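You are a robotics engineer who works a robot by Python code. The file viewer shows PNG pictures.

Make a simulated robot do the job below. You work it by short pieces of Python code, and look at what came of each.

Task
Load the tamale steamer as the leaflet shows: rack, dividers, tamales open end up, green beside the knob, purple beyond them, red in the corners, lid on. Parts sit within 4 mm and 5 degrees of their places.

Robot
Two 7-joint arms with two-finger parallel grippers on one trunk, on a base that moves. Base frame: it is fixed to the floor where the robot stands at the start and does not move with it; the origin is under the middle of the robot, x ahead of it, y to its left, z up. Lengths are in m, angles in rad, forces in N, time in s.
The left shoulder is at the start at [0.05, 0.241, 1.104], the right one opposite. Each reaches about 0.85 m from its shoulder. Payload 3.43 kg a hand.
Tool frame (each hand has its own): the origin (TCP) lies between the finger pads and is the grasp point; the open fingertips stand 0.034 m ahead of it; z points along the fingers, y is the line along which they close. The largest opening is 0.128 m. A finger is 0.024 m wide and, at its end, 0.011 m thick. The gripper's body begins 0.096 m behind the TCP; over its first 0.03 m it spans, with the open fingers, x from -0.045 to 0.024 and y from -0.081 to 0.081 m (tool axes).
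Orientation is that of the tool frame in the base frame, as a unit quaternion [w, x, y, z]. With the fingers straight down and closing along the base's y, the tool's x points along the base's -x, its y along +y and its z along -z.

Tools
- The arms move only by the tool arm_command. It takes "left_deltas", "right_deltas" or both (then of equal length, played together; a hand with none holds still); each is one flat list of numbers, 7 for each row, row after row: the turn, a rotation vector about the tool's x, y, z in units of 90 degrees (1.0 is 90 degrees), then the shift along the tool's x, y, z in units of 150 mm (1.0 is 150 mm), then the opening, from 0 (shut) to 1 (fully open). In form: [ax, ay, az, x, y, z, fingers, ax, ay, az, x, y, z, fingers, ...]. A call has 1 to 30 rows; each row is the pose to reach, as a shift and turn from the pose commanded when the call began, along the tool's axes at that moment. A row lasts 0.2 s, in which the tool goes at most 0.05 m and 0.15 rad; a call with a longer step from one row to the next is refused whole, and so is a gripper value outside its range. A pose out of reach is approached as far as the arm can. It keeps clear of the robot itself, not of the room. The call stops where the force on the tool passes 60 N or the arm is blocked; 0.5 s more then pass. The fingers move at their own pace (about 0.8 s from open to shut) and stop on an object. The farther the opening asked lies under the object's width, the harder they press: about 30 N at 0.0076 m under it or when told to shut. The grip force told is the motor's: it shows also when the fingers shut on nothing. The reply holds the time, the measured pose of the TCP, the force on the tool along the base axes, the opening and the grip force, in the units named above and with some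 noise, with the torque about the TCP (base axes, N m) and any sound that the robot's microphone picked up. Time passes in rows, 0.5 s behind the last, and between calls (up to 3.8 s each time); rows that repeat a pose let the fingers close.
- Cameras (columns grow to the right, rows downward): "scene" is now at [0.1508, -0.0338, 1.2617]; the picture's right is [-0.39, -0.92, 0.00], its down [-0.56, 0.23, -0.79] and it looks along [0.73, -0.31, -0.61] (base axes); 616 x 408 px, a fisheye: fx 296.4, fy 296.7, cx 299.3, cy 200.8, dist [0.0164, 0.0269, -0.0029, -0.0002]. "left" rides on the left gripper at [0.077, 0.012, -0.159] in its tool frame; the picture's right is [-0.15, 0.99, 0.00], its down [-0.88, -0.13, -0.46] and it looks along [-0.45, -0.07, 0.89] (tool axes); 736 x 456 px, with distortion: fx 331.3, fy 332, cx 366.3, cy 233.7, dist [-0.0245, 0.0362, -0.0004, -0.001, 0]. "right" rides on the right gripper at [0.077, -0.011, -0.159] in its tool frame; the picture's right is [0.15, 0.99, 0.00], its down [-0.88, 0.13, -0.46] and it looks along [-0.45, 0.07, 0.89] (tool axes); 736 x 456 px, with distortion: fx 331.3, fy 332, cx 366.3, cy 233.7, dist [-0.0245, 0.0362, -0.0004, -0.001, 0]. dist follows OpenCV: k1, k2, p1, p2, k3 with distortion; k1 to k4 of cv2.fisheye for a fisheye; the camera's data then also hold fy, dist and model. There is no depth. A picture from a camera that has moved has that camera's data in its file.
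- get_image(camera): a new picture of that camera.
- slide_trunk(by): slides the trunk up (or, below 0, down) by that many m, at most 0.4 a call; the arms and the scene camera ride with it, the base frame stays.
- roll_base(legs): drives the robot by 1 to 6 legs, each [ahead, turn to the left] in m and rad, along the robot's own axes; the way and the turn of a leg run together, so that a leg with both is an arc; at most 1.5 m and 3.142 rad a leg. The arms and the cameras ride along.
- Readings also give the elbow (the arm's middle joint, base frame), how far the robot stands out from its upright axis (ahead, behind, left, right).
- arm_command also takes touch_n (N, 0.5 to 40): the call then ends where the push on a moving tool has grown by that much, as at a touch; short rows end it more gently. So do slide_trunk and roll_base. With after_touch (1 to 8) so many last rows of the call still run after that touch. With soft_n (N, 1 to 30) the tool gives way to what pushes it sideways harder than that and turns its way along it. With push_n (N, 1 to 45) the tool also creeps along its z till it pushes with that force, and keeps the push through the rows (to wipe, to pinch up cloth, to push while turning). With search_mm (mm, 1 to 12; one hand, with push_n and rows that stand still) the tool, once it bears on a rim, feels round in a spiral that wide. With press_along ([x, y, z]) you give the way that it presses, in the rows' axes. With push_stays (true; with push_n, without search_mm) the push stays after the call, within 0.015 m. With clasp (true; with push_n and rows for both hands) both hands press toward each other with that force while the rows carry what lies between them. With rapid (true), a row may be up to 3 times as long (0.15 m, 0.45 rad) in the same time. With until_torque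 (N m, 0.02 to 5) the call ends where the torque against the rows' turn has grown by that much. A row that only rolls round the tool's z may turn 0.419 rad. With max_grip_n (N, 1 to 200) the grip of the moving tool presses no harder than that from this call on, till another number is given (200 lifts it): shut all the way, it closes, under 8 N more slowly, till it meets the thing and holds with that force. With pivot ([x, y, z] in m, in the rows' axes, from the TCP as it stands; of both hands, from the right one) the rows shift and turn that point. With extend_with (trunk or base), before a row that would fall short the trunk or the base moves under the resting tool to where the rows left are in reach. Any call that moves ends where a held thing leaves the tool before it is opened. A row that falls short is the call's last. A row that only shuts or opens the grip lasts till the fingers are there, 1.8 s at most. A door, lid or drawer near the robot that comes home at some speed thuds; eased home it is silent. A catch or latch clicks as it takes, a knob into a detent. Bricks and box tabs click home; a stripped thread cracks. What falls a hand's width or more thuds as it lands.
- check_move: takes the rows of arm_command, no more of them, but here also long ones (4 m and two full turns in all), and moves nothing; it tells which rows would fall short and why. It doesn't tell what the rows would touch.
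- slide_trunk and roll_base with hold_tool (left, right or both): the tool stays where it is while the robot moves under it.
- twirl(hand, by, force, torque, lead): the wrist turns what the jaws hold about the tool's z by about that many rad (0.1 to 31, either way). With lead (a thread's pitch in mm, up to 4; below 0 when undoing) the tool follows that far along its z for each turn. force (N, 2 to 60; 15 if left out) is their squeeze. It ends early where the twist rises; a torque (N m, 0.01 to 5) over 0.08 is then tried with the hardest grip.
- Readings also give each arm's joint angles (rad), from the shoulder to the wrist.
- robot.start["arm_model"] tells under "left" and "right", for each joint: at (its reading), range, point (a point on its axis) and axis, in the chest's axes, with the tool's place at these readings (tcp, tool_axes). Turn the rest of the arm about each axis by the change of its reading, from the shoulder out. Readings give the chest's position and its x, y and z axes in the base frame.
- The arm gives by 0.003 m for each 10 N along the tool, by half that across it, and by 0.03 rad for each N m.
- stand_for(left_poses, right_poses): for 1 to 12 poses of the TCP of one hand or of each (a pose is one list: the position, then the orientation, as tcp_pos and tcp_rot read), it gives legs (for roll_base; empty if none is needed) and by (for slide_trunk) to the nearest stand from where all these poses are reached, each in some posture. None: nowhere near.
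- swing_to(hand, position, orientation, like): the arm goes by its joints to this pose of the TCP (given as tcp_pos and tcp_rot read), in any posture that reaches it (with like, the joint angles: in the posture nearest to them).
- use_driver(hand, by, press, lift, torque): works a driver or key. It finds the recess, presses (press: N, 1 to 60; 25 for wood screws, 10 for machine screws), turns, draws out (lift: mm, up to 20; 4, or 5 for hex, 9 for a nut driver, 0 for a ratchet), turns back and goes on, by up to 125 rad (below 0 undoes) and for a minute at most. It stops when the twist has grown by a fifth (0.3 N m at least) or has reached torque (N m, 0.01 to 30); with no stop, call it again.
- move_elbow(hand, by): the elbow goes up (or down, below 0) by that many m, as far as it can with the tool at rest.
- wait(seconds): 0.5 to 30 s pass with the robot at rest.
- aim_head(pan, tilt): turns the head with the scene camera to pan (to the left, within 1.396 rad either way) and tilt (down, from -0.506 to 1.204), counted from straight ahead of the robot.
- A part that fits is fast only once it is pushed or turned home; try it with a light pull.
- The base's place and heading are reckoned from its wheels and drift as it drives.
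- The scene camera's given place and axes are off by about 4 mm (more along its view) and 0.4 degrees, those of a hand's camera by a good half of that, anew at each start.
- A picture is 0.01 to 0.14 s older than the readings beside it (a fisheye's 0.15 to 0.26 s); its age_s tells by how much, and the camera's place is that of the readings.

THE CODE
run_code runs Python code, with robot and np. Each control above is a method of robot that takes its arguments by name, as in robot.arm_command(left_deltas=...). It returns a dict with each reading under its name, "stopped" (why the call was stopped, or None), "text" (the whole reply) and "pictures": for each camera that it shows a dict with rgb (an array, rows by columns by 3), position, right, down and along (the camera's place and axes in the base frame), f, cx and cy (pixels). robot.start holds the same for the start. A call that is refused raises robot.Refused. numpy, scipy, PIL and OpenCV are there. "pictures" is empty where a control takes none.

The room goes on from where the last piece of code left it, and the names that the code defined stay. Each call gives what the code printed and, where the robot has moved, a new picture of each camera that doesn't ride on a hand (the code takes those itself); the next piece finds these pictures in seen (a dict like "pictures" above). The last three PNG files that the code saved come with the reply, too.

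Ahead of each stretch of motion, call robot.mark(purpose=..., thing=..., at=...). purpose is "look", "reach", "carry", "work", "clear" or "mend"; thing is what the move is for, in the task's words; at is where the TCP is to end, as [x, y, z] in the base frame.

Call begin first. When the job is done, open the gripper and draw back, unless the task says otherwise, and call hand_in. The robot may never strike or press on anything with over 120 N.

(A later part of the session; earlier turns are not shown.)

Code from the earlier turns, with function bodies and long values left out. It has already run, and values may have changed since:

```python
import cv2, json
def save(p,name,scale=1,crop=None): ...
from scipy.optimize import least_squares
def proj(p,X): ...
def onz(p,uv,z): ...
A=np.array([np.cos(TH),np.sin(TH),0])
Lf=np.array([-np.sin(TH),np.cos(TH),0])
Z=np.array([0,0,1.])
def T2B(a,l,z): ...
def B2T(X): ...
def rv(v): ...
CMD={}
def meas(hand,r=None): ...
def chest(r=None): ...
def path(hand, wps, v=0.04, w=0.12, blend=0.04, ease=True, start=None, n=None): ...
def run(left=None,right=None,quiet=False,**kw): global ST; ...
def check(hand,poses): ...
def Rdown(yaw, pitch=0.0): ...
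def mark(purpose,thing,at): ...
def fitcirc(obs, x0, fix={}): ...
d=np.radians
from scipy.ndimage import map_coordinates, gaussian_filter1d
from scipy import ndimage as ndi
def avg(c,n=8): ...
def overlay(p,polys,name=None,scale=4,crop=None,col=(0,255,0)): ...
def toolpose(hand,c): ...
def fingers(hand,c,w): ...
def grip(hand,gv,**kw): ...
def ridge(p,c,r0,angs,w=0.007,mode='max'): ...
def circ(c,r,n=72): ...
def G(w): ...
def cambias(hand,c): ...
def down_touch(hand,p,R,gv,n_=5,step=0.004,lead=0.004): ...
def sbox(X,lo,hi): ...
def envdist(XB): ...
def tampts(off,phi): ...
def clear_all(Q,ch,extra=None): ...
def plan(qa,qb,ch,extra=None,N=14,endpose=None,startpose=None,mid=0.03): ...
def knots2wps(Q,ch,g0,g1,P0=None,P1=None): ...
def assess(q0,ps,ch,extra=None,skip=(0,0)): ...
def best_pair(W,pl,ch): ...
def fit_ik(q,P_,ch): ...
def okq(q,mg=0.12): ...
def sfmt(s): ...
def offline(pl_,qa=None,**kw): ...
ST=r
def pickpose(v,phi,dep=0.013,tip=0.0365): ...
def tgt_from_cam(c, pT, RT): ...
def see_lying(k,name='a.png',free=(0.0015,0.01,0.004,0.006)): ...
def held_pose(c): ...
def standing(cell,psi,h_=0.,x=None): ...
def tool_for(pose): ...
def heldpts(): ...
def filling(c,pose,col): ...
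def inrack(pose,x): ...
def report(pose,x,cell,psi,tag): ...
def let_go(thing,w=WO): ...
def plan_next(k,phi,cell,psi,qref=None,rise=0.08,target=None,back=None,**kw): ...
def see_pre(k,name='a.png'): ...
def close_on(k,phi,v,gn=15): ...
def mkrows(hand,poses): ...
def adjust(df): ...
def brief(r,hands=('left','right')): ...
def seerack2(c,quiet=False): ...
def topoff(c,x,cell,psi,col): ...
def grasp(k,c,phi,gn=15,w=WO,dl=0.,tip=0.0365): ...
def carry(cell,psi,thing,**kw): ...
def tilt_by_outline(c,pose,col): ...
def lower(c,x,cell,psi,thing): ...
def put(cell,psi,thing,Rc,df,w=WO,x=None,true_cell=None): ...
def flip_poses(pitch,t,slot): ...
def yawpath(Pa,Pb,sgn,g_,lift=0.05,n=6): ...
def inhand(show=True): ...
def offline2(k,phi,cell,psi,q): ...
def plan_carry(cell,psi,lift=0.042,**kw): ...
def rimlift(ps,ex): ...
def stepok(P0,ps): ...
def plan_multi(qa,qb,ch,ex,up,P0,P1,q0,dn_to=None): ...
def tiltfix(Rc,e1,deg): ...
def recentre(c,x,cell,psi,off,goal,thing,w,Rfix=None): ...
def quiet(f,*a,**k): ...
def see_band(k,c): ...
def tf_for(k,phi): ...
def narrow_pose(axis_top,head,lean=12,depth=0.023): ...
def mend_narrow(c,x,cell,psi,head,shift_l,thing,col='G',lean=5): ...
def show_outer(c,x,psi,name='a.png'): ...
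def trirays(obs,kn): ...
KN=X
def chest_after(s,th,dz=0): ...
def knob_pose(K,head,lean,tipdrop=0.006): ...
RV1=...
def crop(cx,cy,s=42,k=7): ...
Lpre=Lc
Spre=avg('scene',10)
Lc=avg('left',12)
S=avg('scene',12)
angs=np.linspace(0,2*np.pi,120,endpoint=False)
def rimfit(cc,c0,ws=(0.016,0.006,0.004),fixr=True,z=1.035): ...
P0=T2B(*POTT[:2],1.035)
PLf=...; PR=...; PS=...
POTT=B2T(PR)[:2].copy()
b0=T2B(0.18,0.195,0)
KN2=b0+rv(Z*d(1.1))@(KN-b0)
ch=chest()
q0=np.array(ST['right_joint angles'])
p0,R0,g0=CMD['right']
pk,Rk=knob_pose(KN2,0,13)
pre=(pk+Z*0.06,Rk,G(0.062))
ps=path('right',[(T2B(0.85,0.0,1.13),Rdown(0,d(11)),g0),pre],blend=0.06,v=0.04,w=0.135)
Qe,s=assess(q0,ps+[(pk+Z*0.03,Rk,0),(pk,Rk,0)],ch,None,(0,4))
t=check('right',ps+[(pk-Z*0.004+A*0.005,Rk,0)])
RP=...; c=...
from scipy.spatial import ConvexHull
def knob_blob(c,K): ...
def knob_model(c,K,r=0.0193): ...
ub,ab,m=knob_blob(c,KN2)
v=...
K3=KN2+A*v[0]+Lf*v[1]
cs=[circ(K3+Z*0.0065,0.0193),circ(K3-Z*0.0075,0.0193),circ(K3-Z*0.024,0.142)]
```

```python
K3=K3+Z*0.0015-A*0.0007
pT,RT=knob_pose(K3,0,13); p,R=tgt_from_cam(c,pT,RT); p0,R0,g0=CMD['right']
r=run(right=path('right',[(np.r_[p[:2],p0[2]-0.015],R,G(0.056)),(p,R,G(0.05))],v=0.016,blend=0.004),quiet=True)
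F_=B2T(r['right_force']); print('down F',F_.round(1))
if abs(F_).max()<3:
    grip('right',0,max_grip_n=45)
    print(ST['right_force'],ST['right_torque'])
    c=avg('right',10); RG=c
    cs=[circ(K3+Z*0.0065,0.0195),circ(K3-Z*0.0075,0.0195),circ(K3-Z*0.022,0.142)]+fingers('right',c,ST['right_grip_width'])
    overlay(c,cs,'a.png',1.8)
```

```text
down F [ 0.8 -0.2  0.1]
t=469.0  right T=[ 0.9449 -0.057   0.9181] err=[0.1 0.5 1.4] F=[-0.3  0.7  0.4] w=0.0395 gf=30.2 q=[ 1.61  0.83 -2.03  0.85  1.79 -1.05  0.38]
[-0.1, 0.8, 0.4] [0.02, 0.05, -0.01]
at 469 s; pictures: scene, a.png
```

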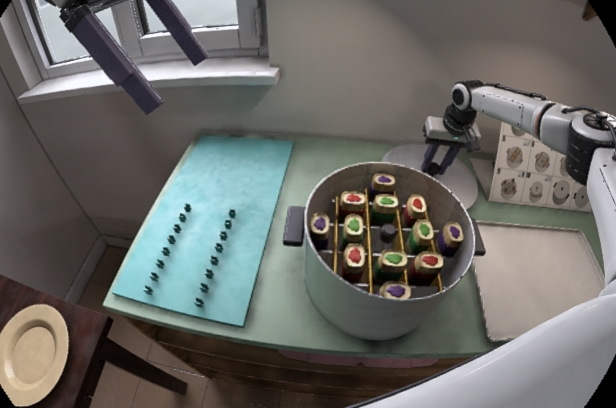

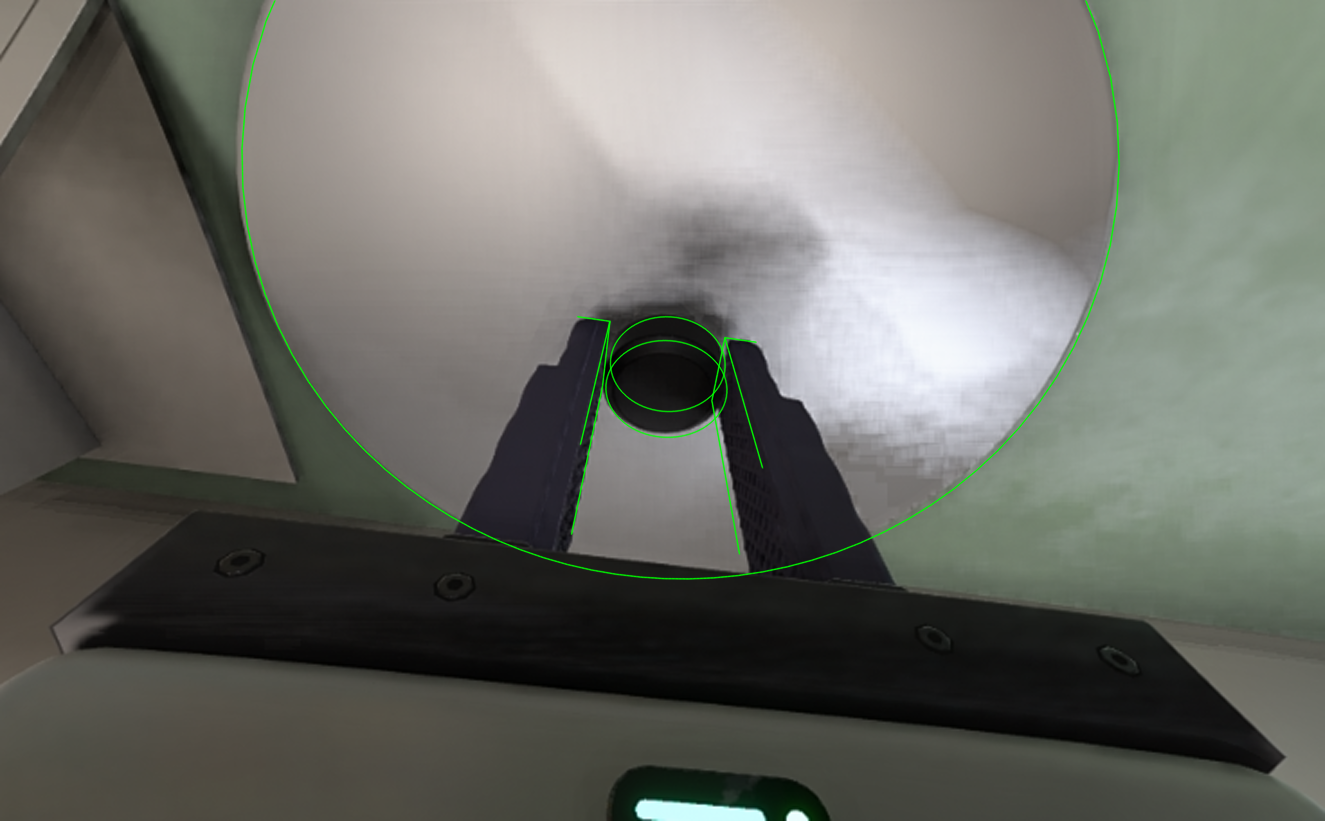

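```python
def edge_pts(cc,c0,r0,w_=0.008,n=160,Rm=np.eye(3)):
    # outer edge of the grey lid against the green table: strongest rise in greenness
    I=np.asarray(cc['rgb'],np.float32); Gn=(I[...,1]-0.5*(I[...,0]+I[...,2]))/(I.mean(2)+10); out=[]; rs=np.linspace(r0-w_,r0+w_,81); H_,W_=Gn.shape
    for t in np.linspace(0,2*np.pi,n,endpoint=False):
        dv=Rm@(np.cos(t)*A+np.sin(t)*Lf); U=proj(cc,c0+rs[:,None]*dv)
        if (U<2).any() or (U[:,0]>W_-3).any() or (U[:,1]>H_-3).any(): continue
        v=map_coordinates(Gn,U.T[::-1],order=1); lum=map_coordinates(I.mean(2),U.T[::-1],order=1)
        if v[-10:].mean()-v[:10].mean()<0.07 or lum[:10].mean()<70: continue
        gl=abs(np.gradient(gaussian_filter1d(lum,2))); gr=np.gradient(gaussian_filter1d(v,3)); j=np.argmax(gr); 
        out.append(U[j])
    return np.array(out)
for nm,cc in(('RP',RP),('RG',RG)):
    U=edge_pts(cc,K3-Z*0.022,0.143)
    for zf in(0.870,0.873):
        x_,e=fitcirc([(cc,U)],np.r_[K3[:2],zf,0.143],{2:zf}); print(nm,len(U),B2T(x_[:3]).round(4),x_[3].round(4),round(e,2))
print(B2T(K3).round(4))
pt,Rt=toolpose('right',RG); print(B2T(pt).round(4))
ch=chest(); q0=np.array(ST['right_joint angles']); p0,R0,g0=CMD['right']
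LIDo=Rt.T@(K3-A*0.0005-Lf*0.0003-Z*0.0245-pt); LIDn=Rt.T@Z; print(LIDo,LIDn)
def lid_tool(Cc,head): 
    R=rv(Z*d(head))@Rt; return Cc-R@LIDo,R
for head in(-30,0,20,40,60):
    ph,Rh=lid_tool(np.r_[PR[:2],1.035+0.03],head)
    ps=path('right',[(p0+Z*0.03-A*0.002,R0,0),(p0+Z*0.195-A*0.035+Lf*0.025,R0,0),(ph,Rh,0)],blend=0.03,v=0.04,w=0.1)
    Qe,s=assess(q0,ps+[(ph-Z*0.035,Rh,0)],ch,None,(3,3)); print(head,sfmt(s),Qe[-1].round(2))
```

```text
RP 68 [ 0.9523 -0.0574  0.87  ] 0.1437 0.18
RP 68 [ 0.9509 -0.0576  0.873 ] 0.1419 0.18
RG 77 [ 0.9508 -0.0586  0.87  ] 0.1433 0.29
RG 77 [ 0.9489 -0.0588  0.873 ] 0.141 0.29
[ 0.9515 -0.0573  0.8943]
[ 0.9455 -0.0586  0.915 ]
[0.0049 0.0015 0.0453] [-0.2262 -0.0087 -0.974 ]
-30 rows=16 m=0.33 j=4 vmax=0.2 err=0.0001 env=0.037 slf=0.141 q6=-1.05 [ 2.21  0.82 -2.02  2.18  1.75 -1.5   2.15]
0 rows=16 m=0.25 j=4 vmax=0.19 err=0.0001 env=0.037 slf=0.11 q6=-1.05 [ 2.2   0.94 -2.    2.26  1.68 -1.44  1.62]
20 rows=16 m=0.23 j=4 vmax=0.19 err=0.0001 env=0.037 slf=0.124 q6=-1.05 [ 2.19  1.03 -1.98  2.29  1.67 -1.4   1.23]
40 rows=15 m=0.24 j=4 vmax=0.19 err=0.0001 env=0.037 slf=0.153 q6=-1.05 [ 2.18  1.1  -1.97  2.28  1.7  -1.36  0.81]
60 rows=18 m=0.27 j=4 vmax=0.15 err=0.0003 env=0.037 slf=0.165 q6=-1.05 [ 2.15  1.15 -1.95  2.24  1.75 -1.35  0.38]
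at 469 s; pictures: none, as the robot has not moved
```

```python
LIDo=Rt.T@(T2B(0.9503,-0.0583,0.870)-pt)
pT,RT=lid_tool(np.r_[PR[:2],1.035+0.028],0); ph,Rh=tgt_from_cam(RG,pT,RT)
ps=path('right',[(p0+Z*0.03-A*0.002,R0,0),(p0+Z*0.205-A*0.035+Lf*0.025,R0,0),(ph+Z*0.008,Rh,0),(ph,Rh,0)],blend=0.025,v=0.032,w=0.1)
# lid's underside against the pot along the way
for q_ in ps:
    cc_=q_[0]+q_[1]@LIDo; print(B2T(cc_).round(3),round(np.linalg.norm(cc_[:2]-PR[:2])-0.283,3),end=' | ')
t=check('right',ps+[(ph-Z*0.035,Rh,0)]); print(t)
assert all((np.linalg.norm((q_[0]+q_[1]@LIDo)[:2]-PR[:2])>0.30) or (q_[0]+q_[1]@LIDo)[2]>1.06 for q_ in ps)
if 'every' in t:
    mark('carry','lid',ph-Z*0.028); r=run(right=ps); print(r['right_force'],r['right_torque'])
    c=avg('right',10); RH=c; Lc=avg('left',12); S=avg('scene',12)
    pt2,Rt2=toolpose('right',c); Cl=pt2+Rt2@LIDo; print(B2T(Cl).round(4),B2T(PR).round(4),B2T(Rt2@LIDn).round(4))
    overlay(c,[circ(Cl+Z*0.001,0.143),circ(PR,0.14)],'a.png',1.5)
    u=proj(Lc,PLf).astype(int); overlay(Lc,[circ(Cl+Z*0.001,0.143),circ(PLf,0.138)],'b.png',4.5,(u[0]-120,u[1]-80,u[0]+120,u[1]+80))
```

```text
[ 0.949 -0.057  0.887] 0.074 | [ 0.944 -0.054  0.919] 0.07 | [ 0.939 -0.05   0.949] 0.062 | [ 0.933 -0.046  0.98 ] 0.055 | [ 0.927 -0.041  1.011] 0.048 | [ 0.921 -0.037  1.042] 0.041 | [ 0.911 -0.03   1.07 ] 0.028 | [ 0.885 -0.015  1.076] -0.002 | [ 0.857 -0.     1.076] -0.033 | [0.83  0.015 1.075] -0.065 | [0.802 0.03  1.075] -0.096 | [0.774 0.046 1.075] -0.128 | [0.747 0.061 1.074] -0.16 | [0.719 0.076 1.074] -0.191 | [0.691 0.092 1.073] -0.223 | [0.664 0.107 1.073] -0.254 | [0.643 0.118 1.071] -0.278 | [0.638 0.121 1.065] -0.282 | every row is in reach
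t=473.0  right T=[0.6324 0.1209 1.1114] err=[-0.3  0.1  1.7] F=[-0.3  0.1 -4.9] w=0.0395 gf=30.2 q=[ 2.29  0.93 -1.97  2.22  1.78 -1.49  1.58]
[-0.2, 0.2, -4.9] [0.02, 0.03, 0.02]
[0.6382 0.1217 1.0633] [0.6382 0.12   1.0347] [ 0.0012 -0.0006  1.    ]
at 473 s; pictures: scene, a.png, b.png
```

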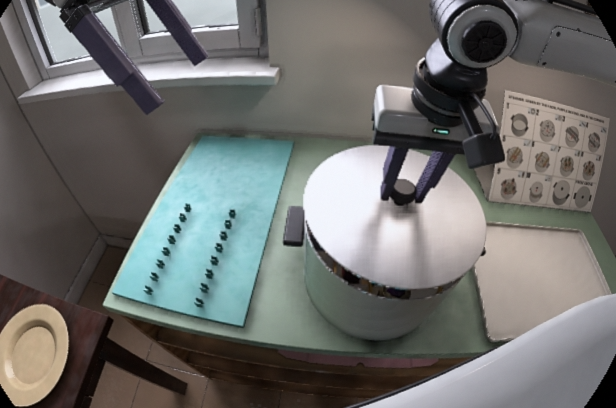

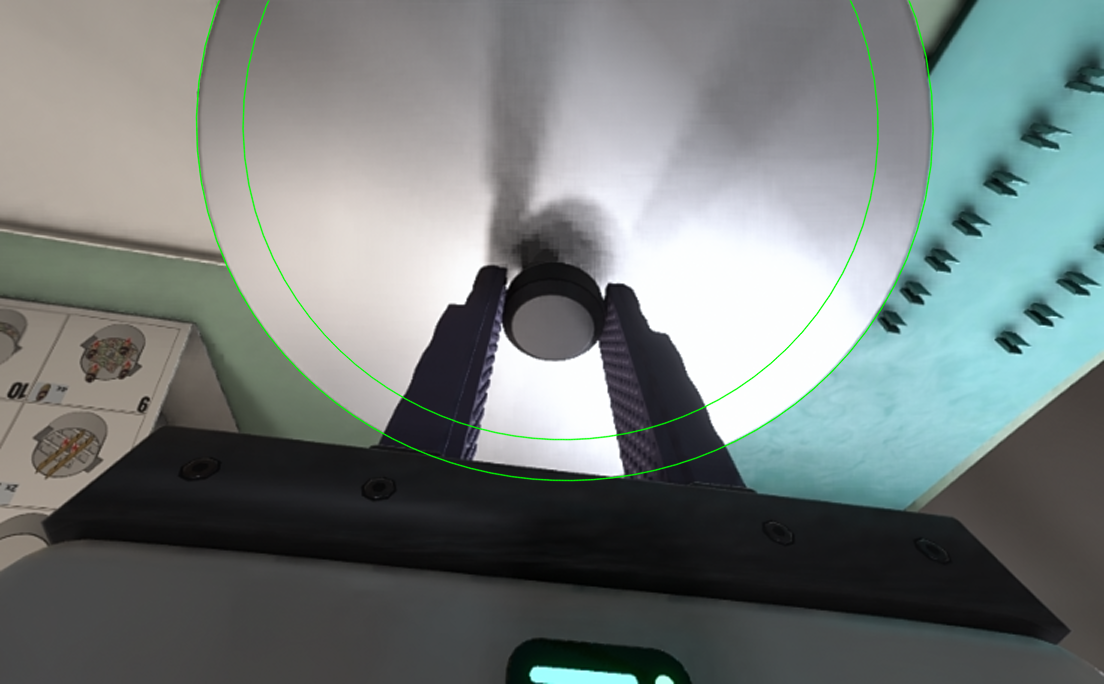

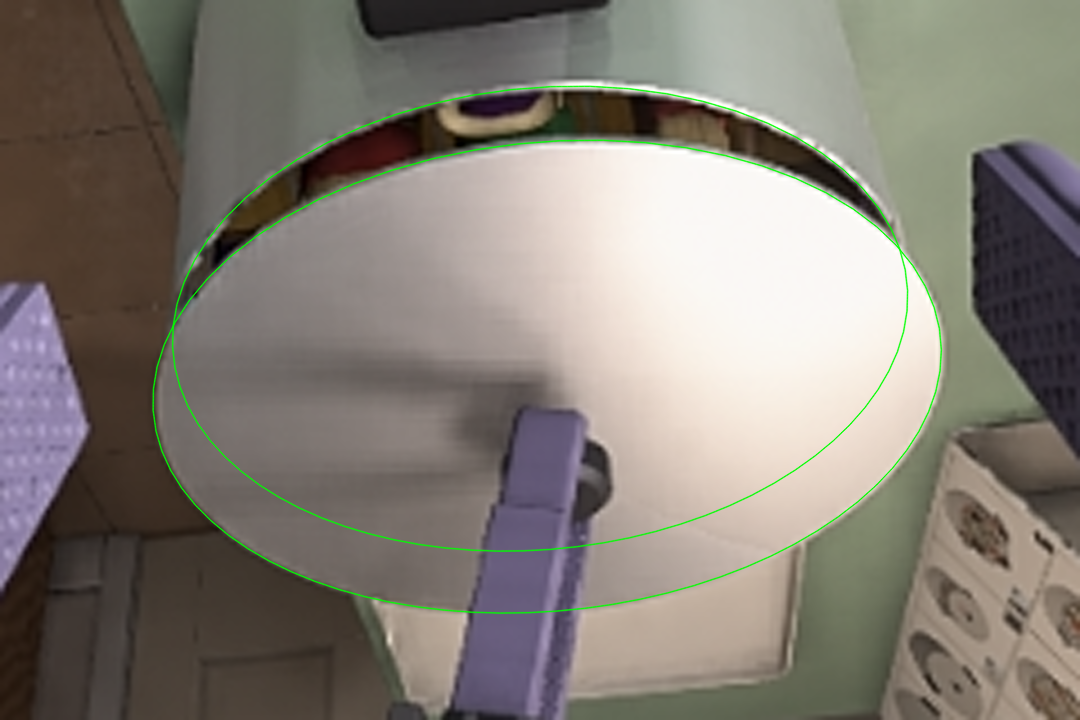

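```python
def edge_any(cc,c0,r0,w_=0.005,n=160,thr=12):
    I=np.asarray(cc['rgb'],np.float32); out=[]; rs=np.linspace(r0-w_,r0+w_,81); H_,W_=I.shape[:2]
    for t in np.linspace(0,2*np.pi,n,endpoint=False):
        U=proj(cc,c0+rs[:,None]*(np.cos(t)*A+np.sin(t)*Lf))
        if (U<2).any() or (U[:,0]>W_-3).any() or (U[:,1]>H_-3).any(): continue
        v=np.stack([map_coordinates(I[...,j],U.T[::-1],order=1) for j in range(3)],1)
        if np.linalg.norm(v[:10].mean(0)-v[-10:].mean(0))<thr*1.7: continue
        gr=np.linalg.norm(np.gradient(gaussian_filter1d(v,4,axis=0),axis=0),axis=1); j=np.argmax(gr)
        if 4<j<76: out.append(U[j])
    return np.array(out)
def lidfit(cc,c0,fix,w_=0.008):
    x=np.r_[c0,0.143]
    for w2 in(w_,0.005):
        U=edge_any(cc,x[:3],x[3],w2)
        for it in range(3):
            x,e=fitcirc([(cc,U)],x,fix); Q=onz(cc,U,x[2]).reshape(-1,3); dd=abs(np.linalg.norm(Q[:,:2]-x[:2],axis=1)-x[3]); U=U[dd<max(0.0005,np.percentile(dd,85))]
    return x,e,len(U)
for nm,cc,P_ in(('left',Lc,PLf),('scene',S,PS),('right',RH,PR)):
    xr,e,U=rimfit(cc,P_,ws=(0.004,)) if False else (None,0,0)
    for dz in(0.028,0.030,0.032):
        x_,e,n_=lidfit(cc,P_+Z*dz,{2:P_[2]+dz}); print(nm,dz,((B2T(x_[:3])-B2T(P_))*1000).round(1),x_[3].round(4),round(e,2),n_)
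print(ST['chest position'])
```

```text
left 0.028 [ 1.3 -2.2 28. ] 0.1439 0.23 89
left 0.03 [ 1.4  0.5 30. ] 0.143 0.22 89
left 0.032 [ 1.4  3.3 32. ] 0.1421 0.22 89
scene 0.028 [ 9.5 -3.  28. ] 0.1453 0.34 89
scene 0.03 [ 7.7 -2.3 30. ] 0.1444 0.32 88
scene 0.032 [ 5.5 -1.5 32. ] 0.1434 0.34 89
right 0.028 [ 0.3  1.5 28. ] 0.1435 0.29 67
right 0.03 [-1.   1.3 30. ] 0.142 0.26 67
right 0.032 [-2.2  1.2 32. ] 0.1404 0.27 67
[0.2445, 0.1267, 1.2324]
at 473 s; pictures: none, as the robot has not moved
```

```python
p0,R0,g0=CMD['right']; z0=meas('right')[0][2]
pe=p0-A*0.0008-Lf*0.001-Z*0.036
mark('work','lid',pe+Z*0.007)
r=down_touch('right',pe,R0,0,4,step=0.004,lead=0.005)
print('went down',z0-meas('right')[0][2],r['right_force'],r['right_torque'],r.get('sound'))
print(r['text'][:400])
Lc=avg('left',12); S=avg('scene',12); c=avg('right',8)
u=proj(Lc,PLf).astype(int); overlay(Lc,[circ(PLf+Z*0.002,0.143)],'b.png',4.5,(u[0]-120,u[1]-80,u[0]+120,u[1]+80))
save(S,'a.png',4,(280,130,520,330))
```

```text
t=475.2 STOP:stopped in row 9 (right hand): the force on the tool changed by as much as  right T=[0.6332 0.12   1.0843] err=[ 1.4  0.2 10.6] F=[-0.2  0.2 -4.1] w=0.0395 gf=29.8 q=[ 2.25  0.93 -2.01  2.26  1.72 -1.44  1.61]
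went down 0.027099999999999902 [-0.1, 0.2, -4.1] [-0.01, 0.01, -0.03] None
time_s: 475.2
left_tcp_pos: [0.7446, 0.212, 1.2778]
left_tcp_rot: [0.141, 0.777, 0.581, -0.196]
left_force: [0.4, 0.4, 0.2]
left_torque: [0.01, -0.01, 0.04]
left_grip_width: 0.1263
left_grasp_force: 0.1
left_joint angles: [2.07, 0.314, -1.62, 0.942, 2.372, -1.747, -1.114]
left_elbow: [0.5386, 0.4617, 1.3774]
right_tcp_pos: [0.6397, -0.0782, 1.0843]
right_tcp_rot: [0.113, 0.155, 0.981, -0.021]
righ
at 475 s; pictures: scene, b.png, a.png
```

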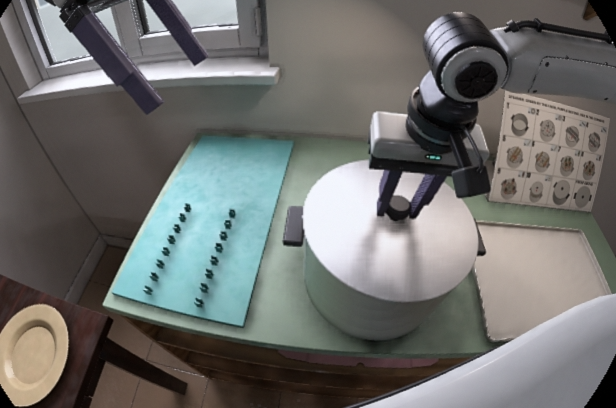

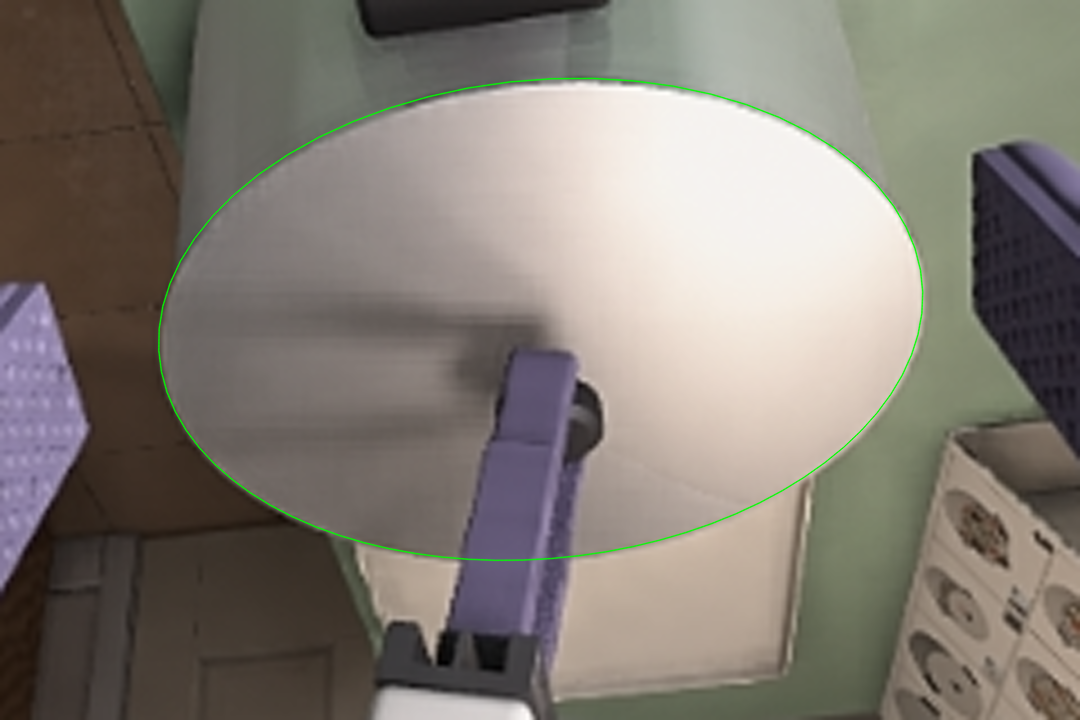

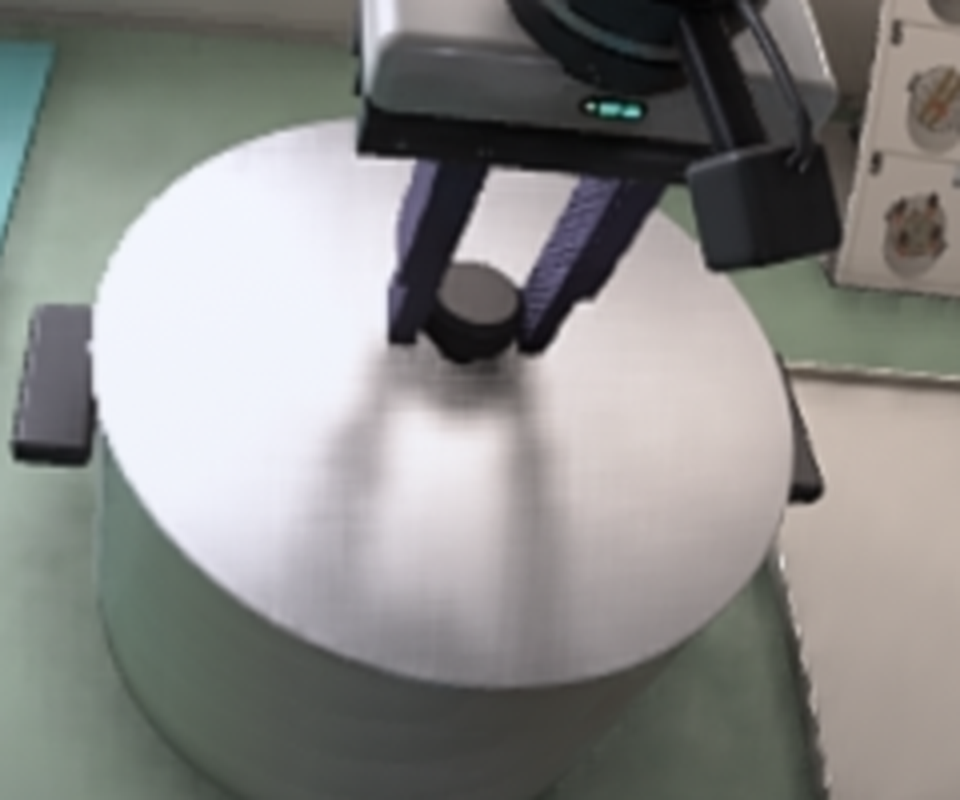

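```python
p0,R0,g0=CMD['right']; z1=meas('right')[0][2]
mark('work','lid',p0-Z*0.002)
r=run(right=[(p0-Z*0.002,R0,0),(p0-Z*0.004,R0,0),(p0-Z*0.0055,R0,0)])
print('sank',z1-meas('right')[0][2],r['right_force'],r['right_torque'],[l for l in r['text'].split('\n') if 'sound' in l.lower() or 'heard' in l.lower()])
Lc2=avg('left',12)
for cc in(Lc,Lc2):
    x_,e,n_=lidfit(cc,PLf+Z*0.002,{3:0.143}); print(((B2T(x_[:3])-B2T(PLf))*1000).round(1),round(e,2),n_)
```

```text
t=476.0  right T=[0.6323 0.1205 1.0833] err=[0.4 0.7 6.2] F=[-0.3 -1.6  4.5] w=0.0395 gf=29.9 q=[ 2.25  0.94 -2.01  2.26  1.71 -1.44  1.62]
sank 0.001000000000000112 [-0.8, -1.4, 4.5] [-0.04, 0.13, 0.0] []
[ 0.4 -1.2  2.8] 0.13 108
[ 0.  -1.6  2.3] 0.12 111
at 476 s; pictures: scene
```

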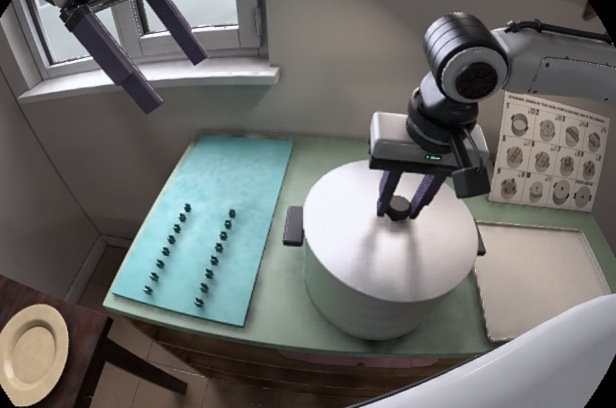

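```python
p1,R1,_=CMD['right']; pm=p1+Z*0.003
pend=pm+Z*0.13-Lf*0.03+A*0.01
ps=[(pm,R1,G(0.06)),(pm,R1,G(0.075)),(pm,R1,G(0.075))]+path('right',[(pm+Z*0.05,R1,G(0.1)),(pend,R1,1.0)],start=(pm,R1,G(0.075)),v=0.03,blend=0.02)
t=check('right',ps); print(t)
mark('clear','lid',pend)
r=run(right=[(pm,R1,G(0.066))],quiet=True,max_grip_n=200); print(r['right_grip_width'],r['right_force'])
if r['right_grip_width']>0.046:
    r=run(right=path('right',[(pm+Z*0.05,R1,G(0.1)),(pend,R1,1.0)],v=0.03,blend=0.02))
Lc=avg('left',12); S=avg('scene',12); c=avg('right',10)
for nm,cc,P_ in(('left',Lc,PLf),('scene',S,PS),('right',c,PR)):
    x_,e,n_=lidfit(cc,P_+Z*0.002,{3:0.143}); print(nm,((B2T(x_[:3])-B2T(P_))*1000).round(1),round(e,2),n_)
overlay(c,[circ(PR+Z*0.002,0.143)],'a.png',1.4)
u=proj(Lc,PLf).astype(int); save(Lc,'b.png',3,(u[0]-150,u[1]-140,u[0]+150,u[1]+100))
```

```text
every row is in reach
0.0666 [-0.9, 1.3, 0.7]
t=478.5  right T=[0.6422 0.0891 1.2143] err=[ 0.4 -0.7  4.2] F=[-0.2  0.7 -0.1] w=0.128 gf=0.0 q=[ 2.46  0.98 -1.86  2.05  1.98 -1.72  1.39]
left [ 0.4 -1.3  2.3] 0.13 121
scene [ 1.6 -1.1  1.2] 0.22 95
right [-0.1  0.6  2.7] 0.16 99
at 478 s; pictures: scene, a.png, b.png
```

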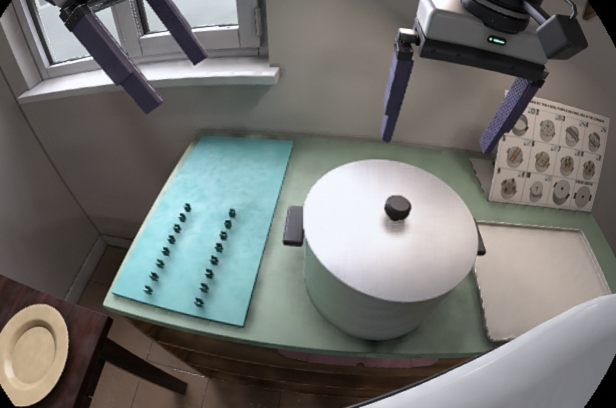

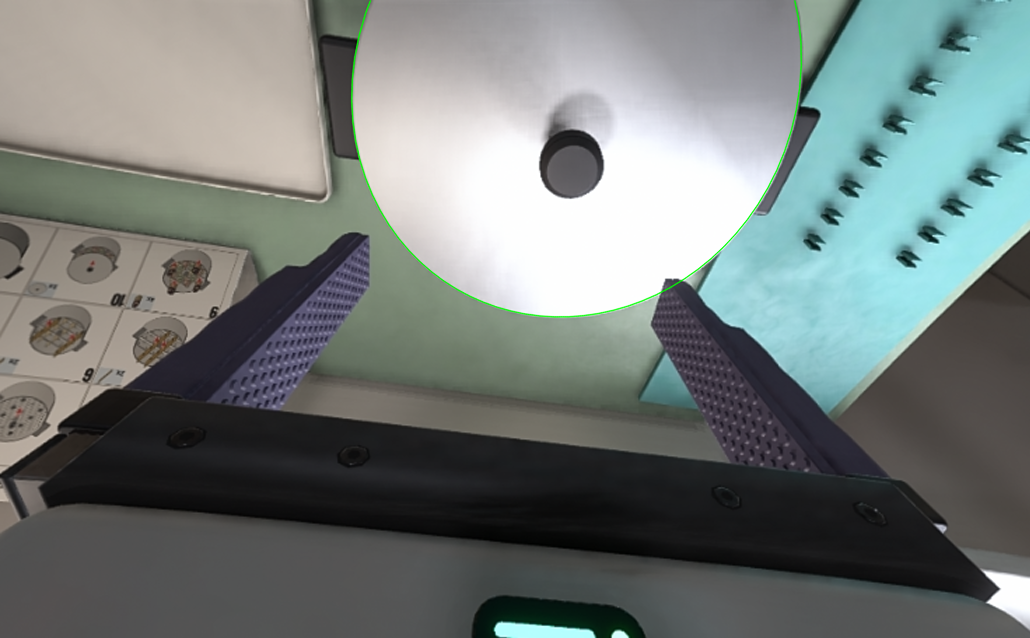

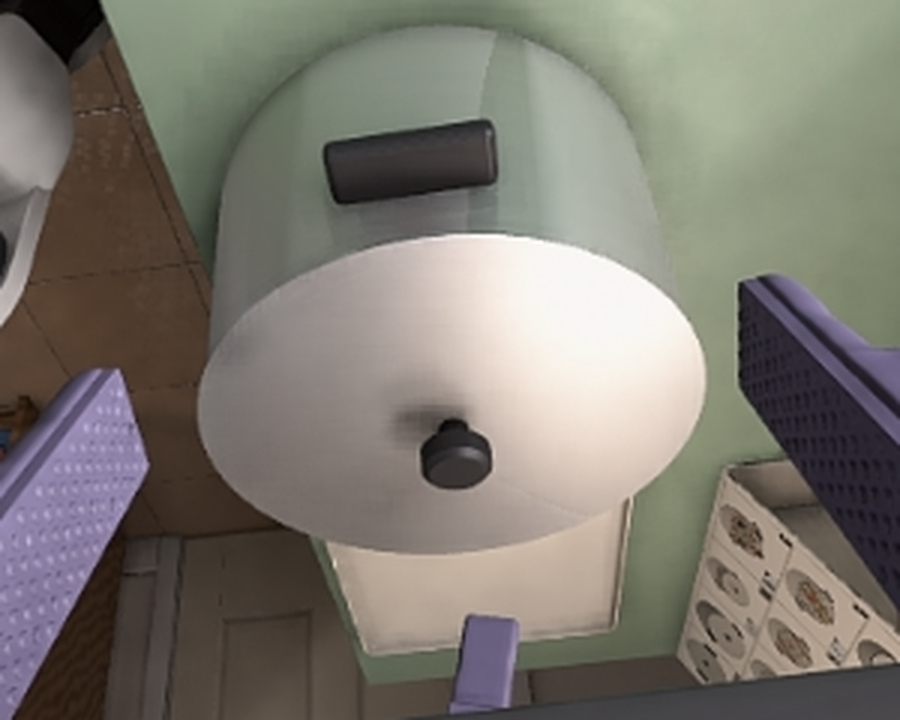

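Request:
hand_in()

```text
Handed in.
```

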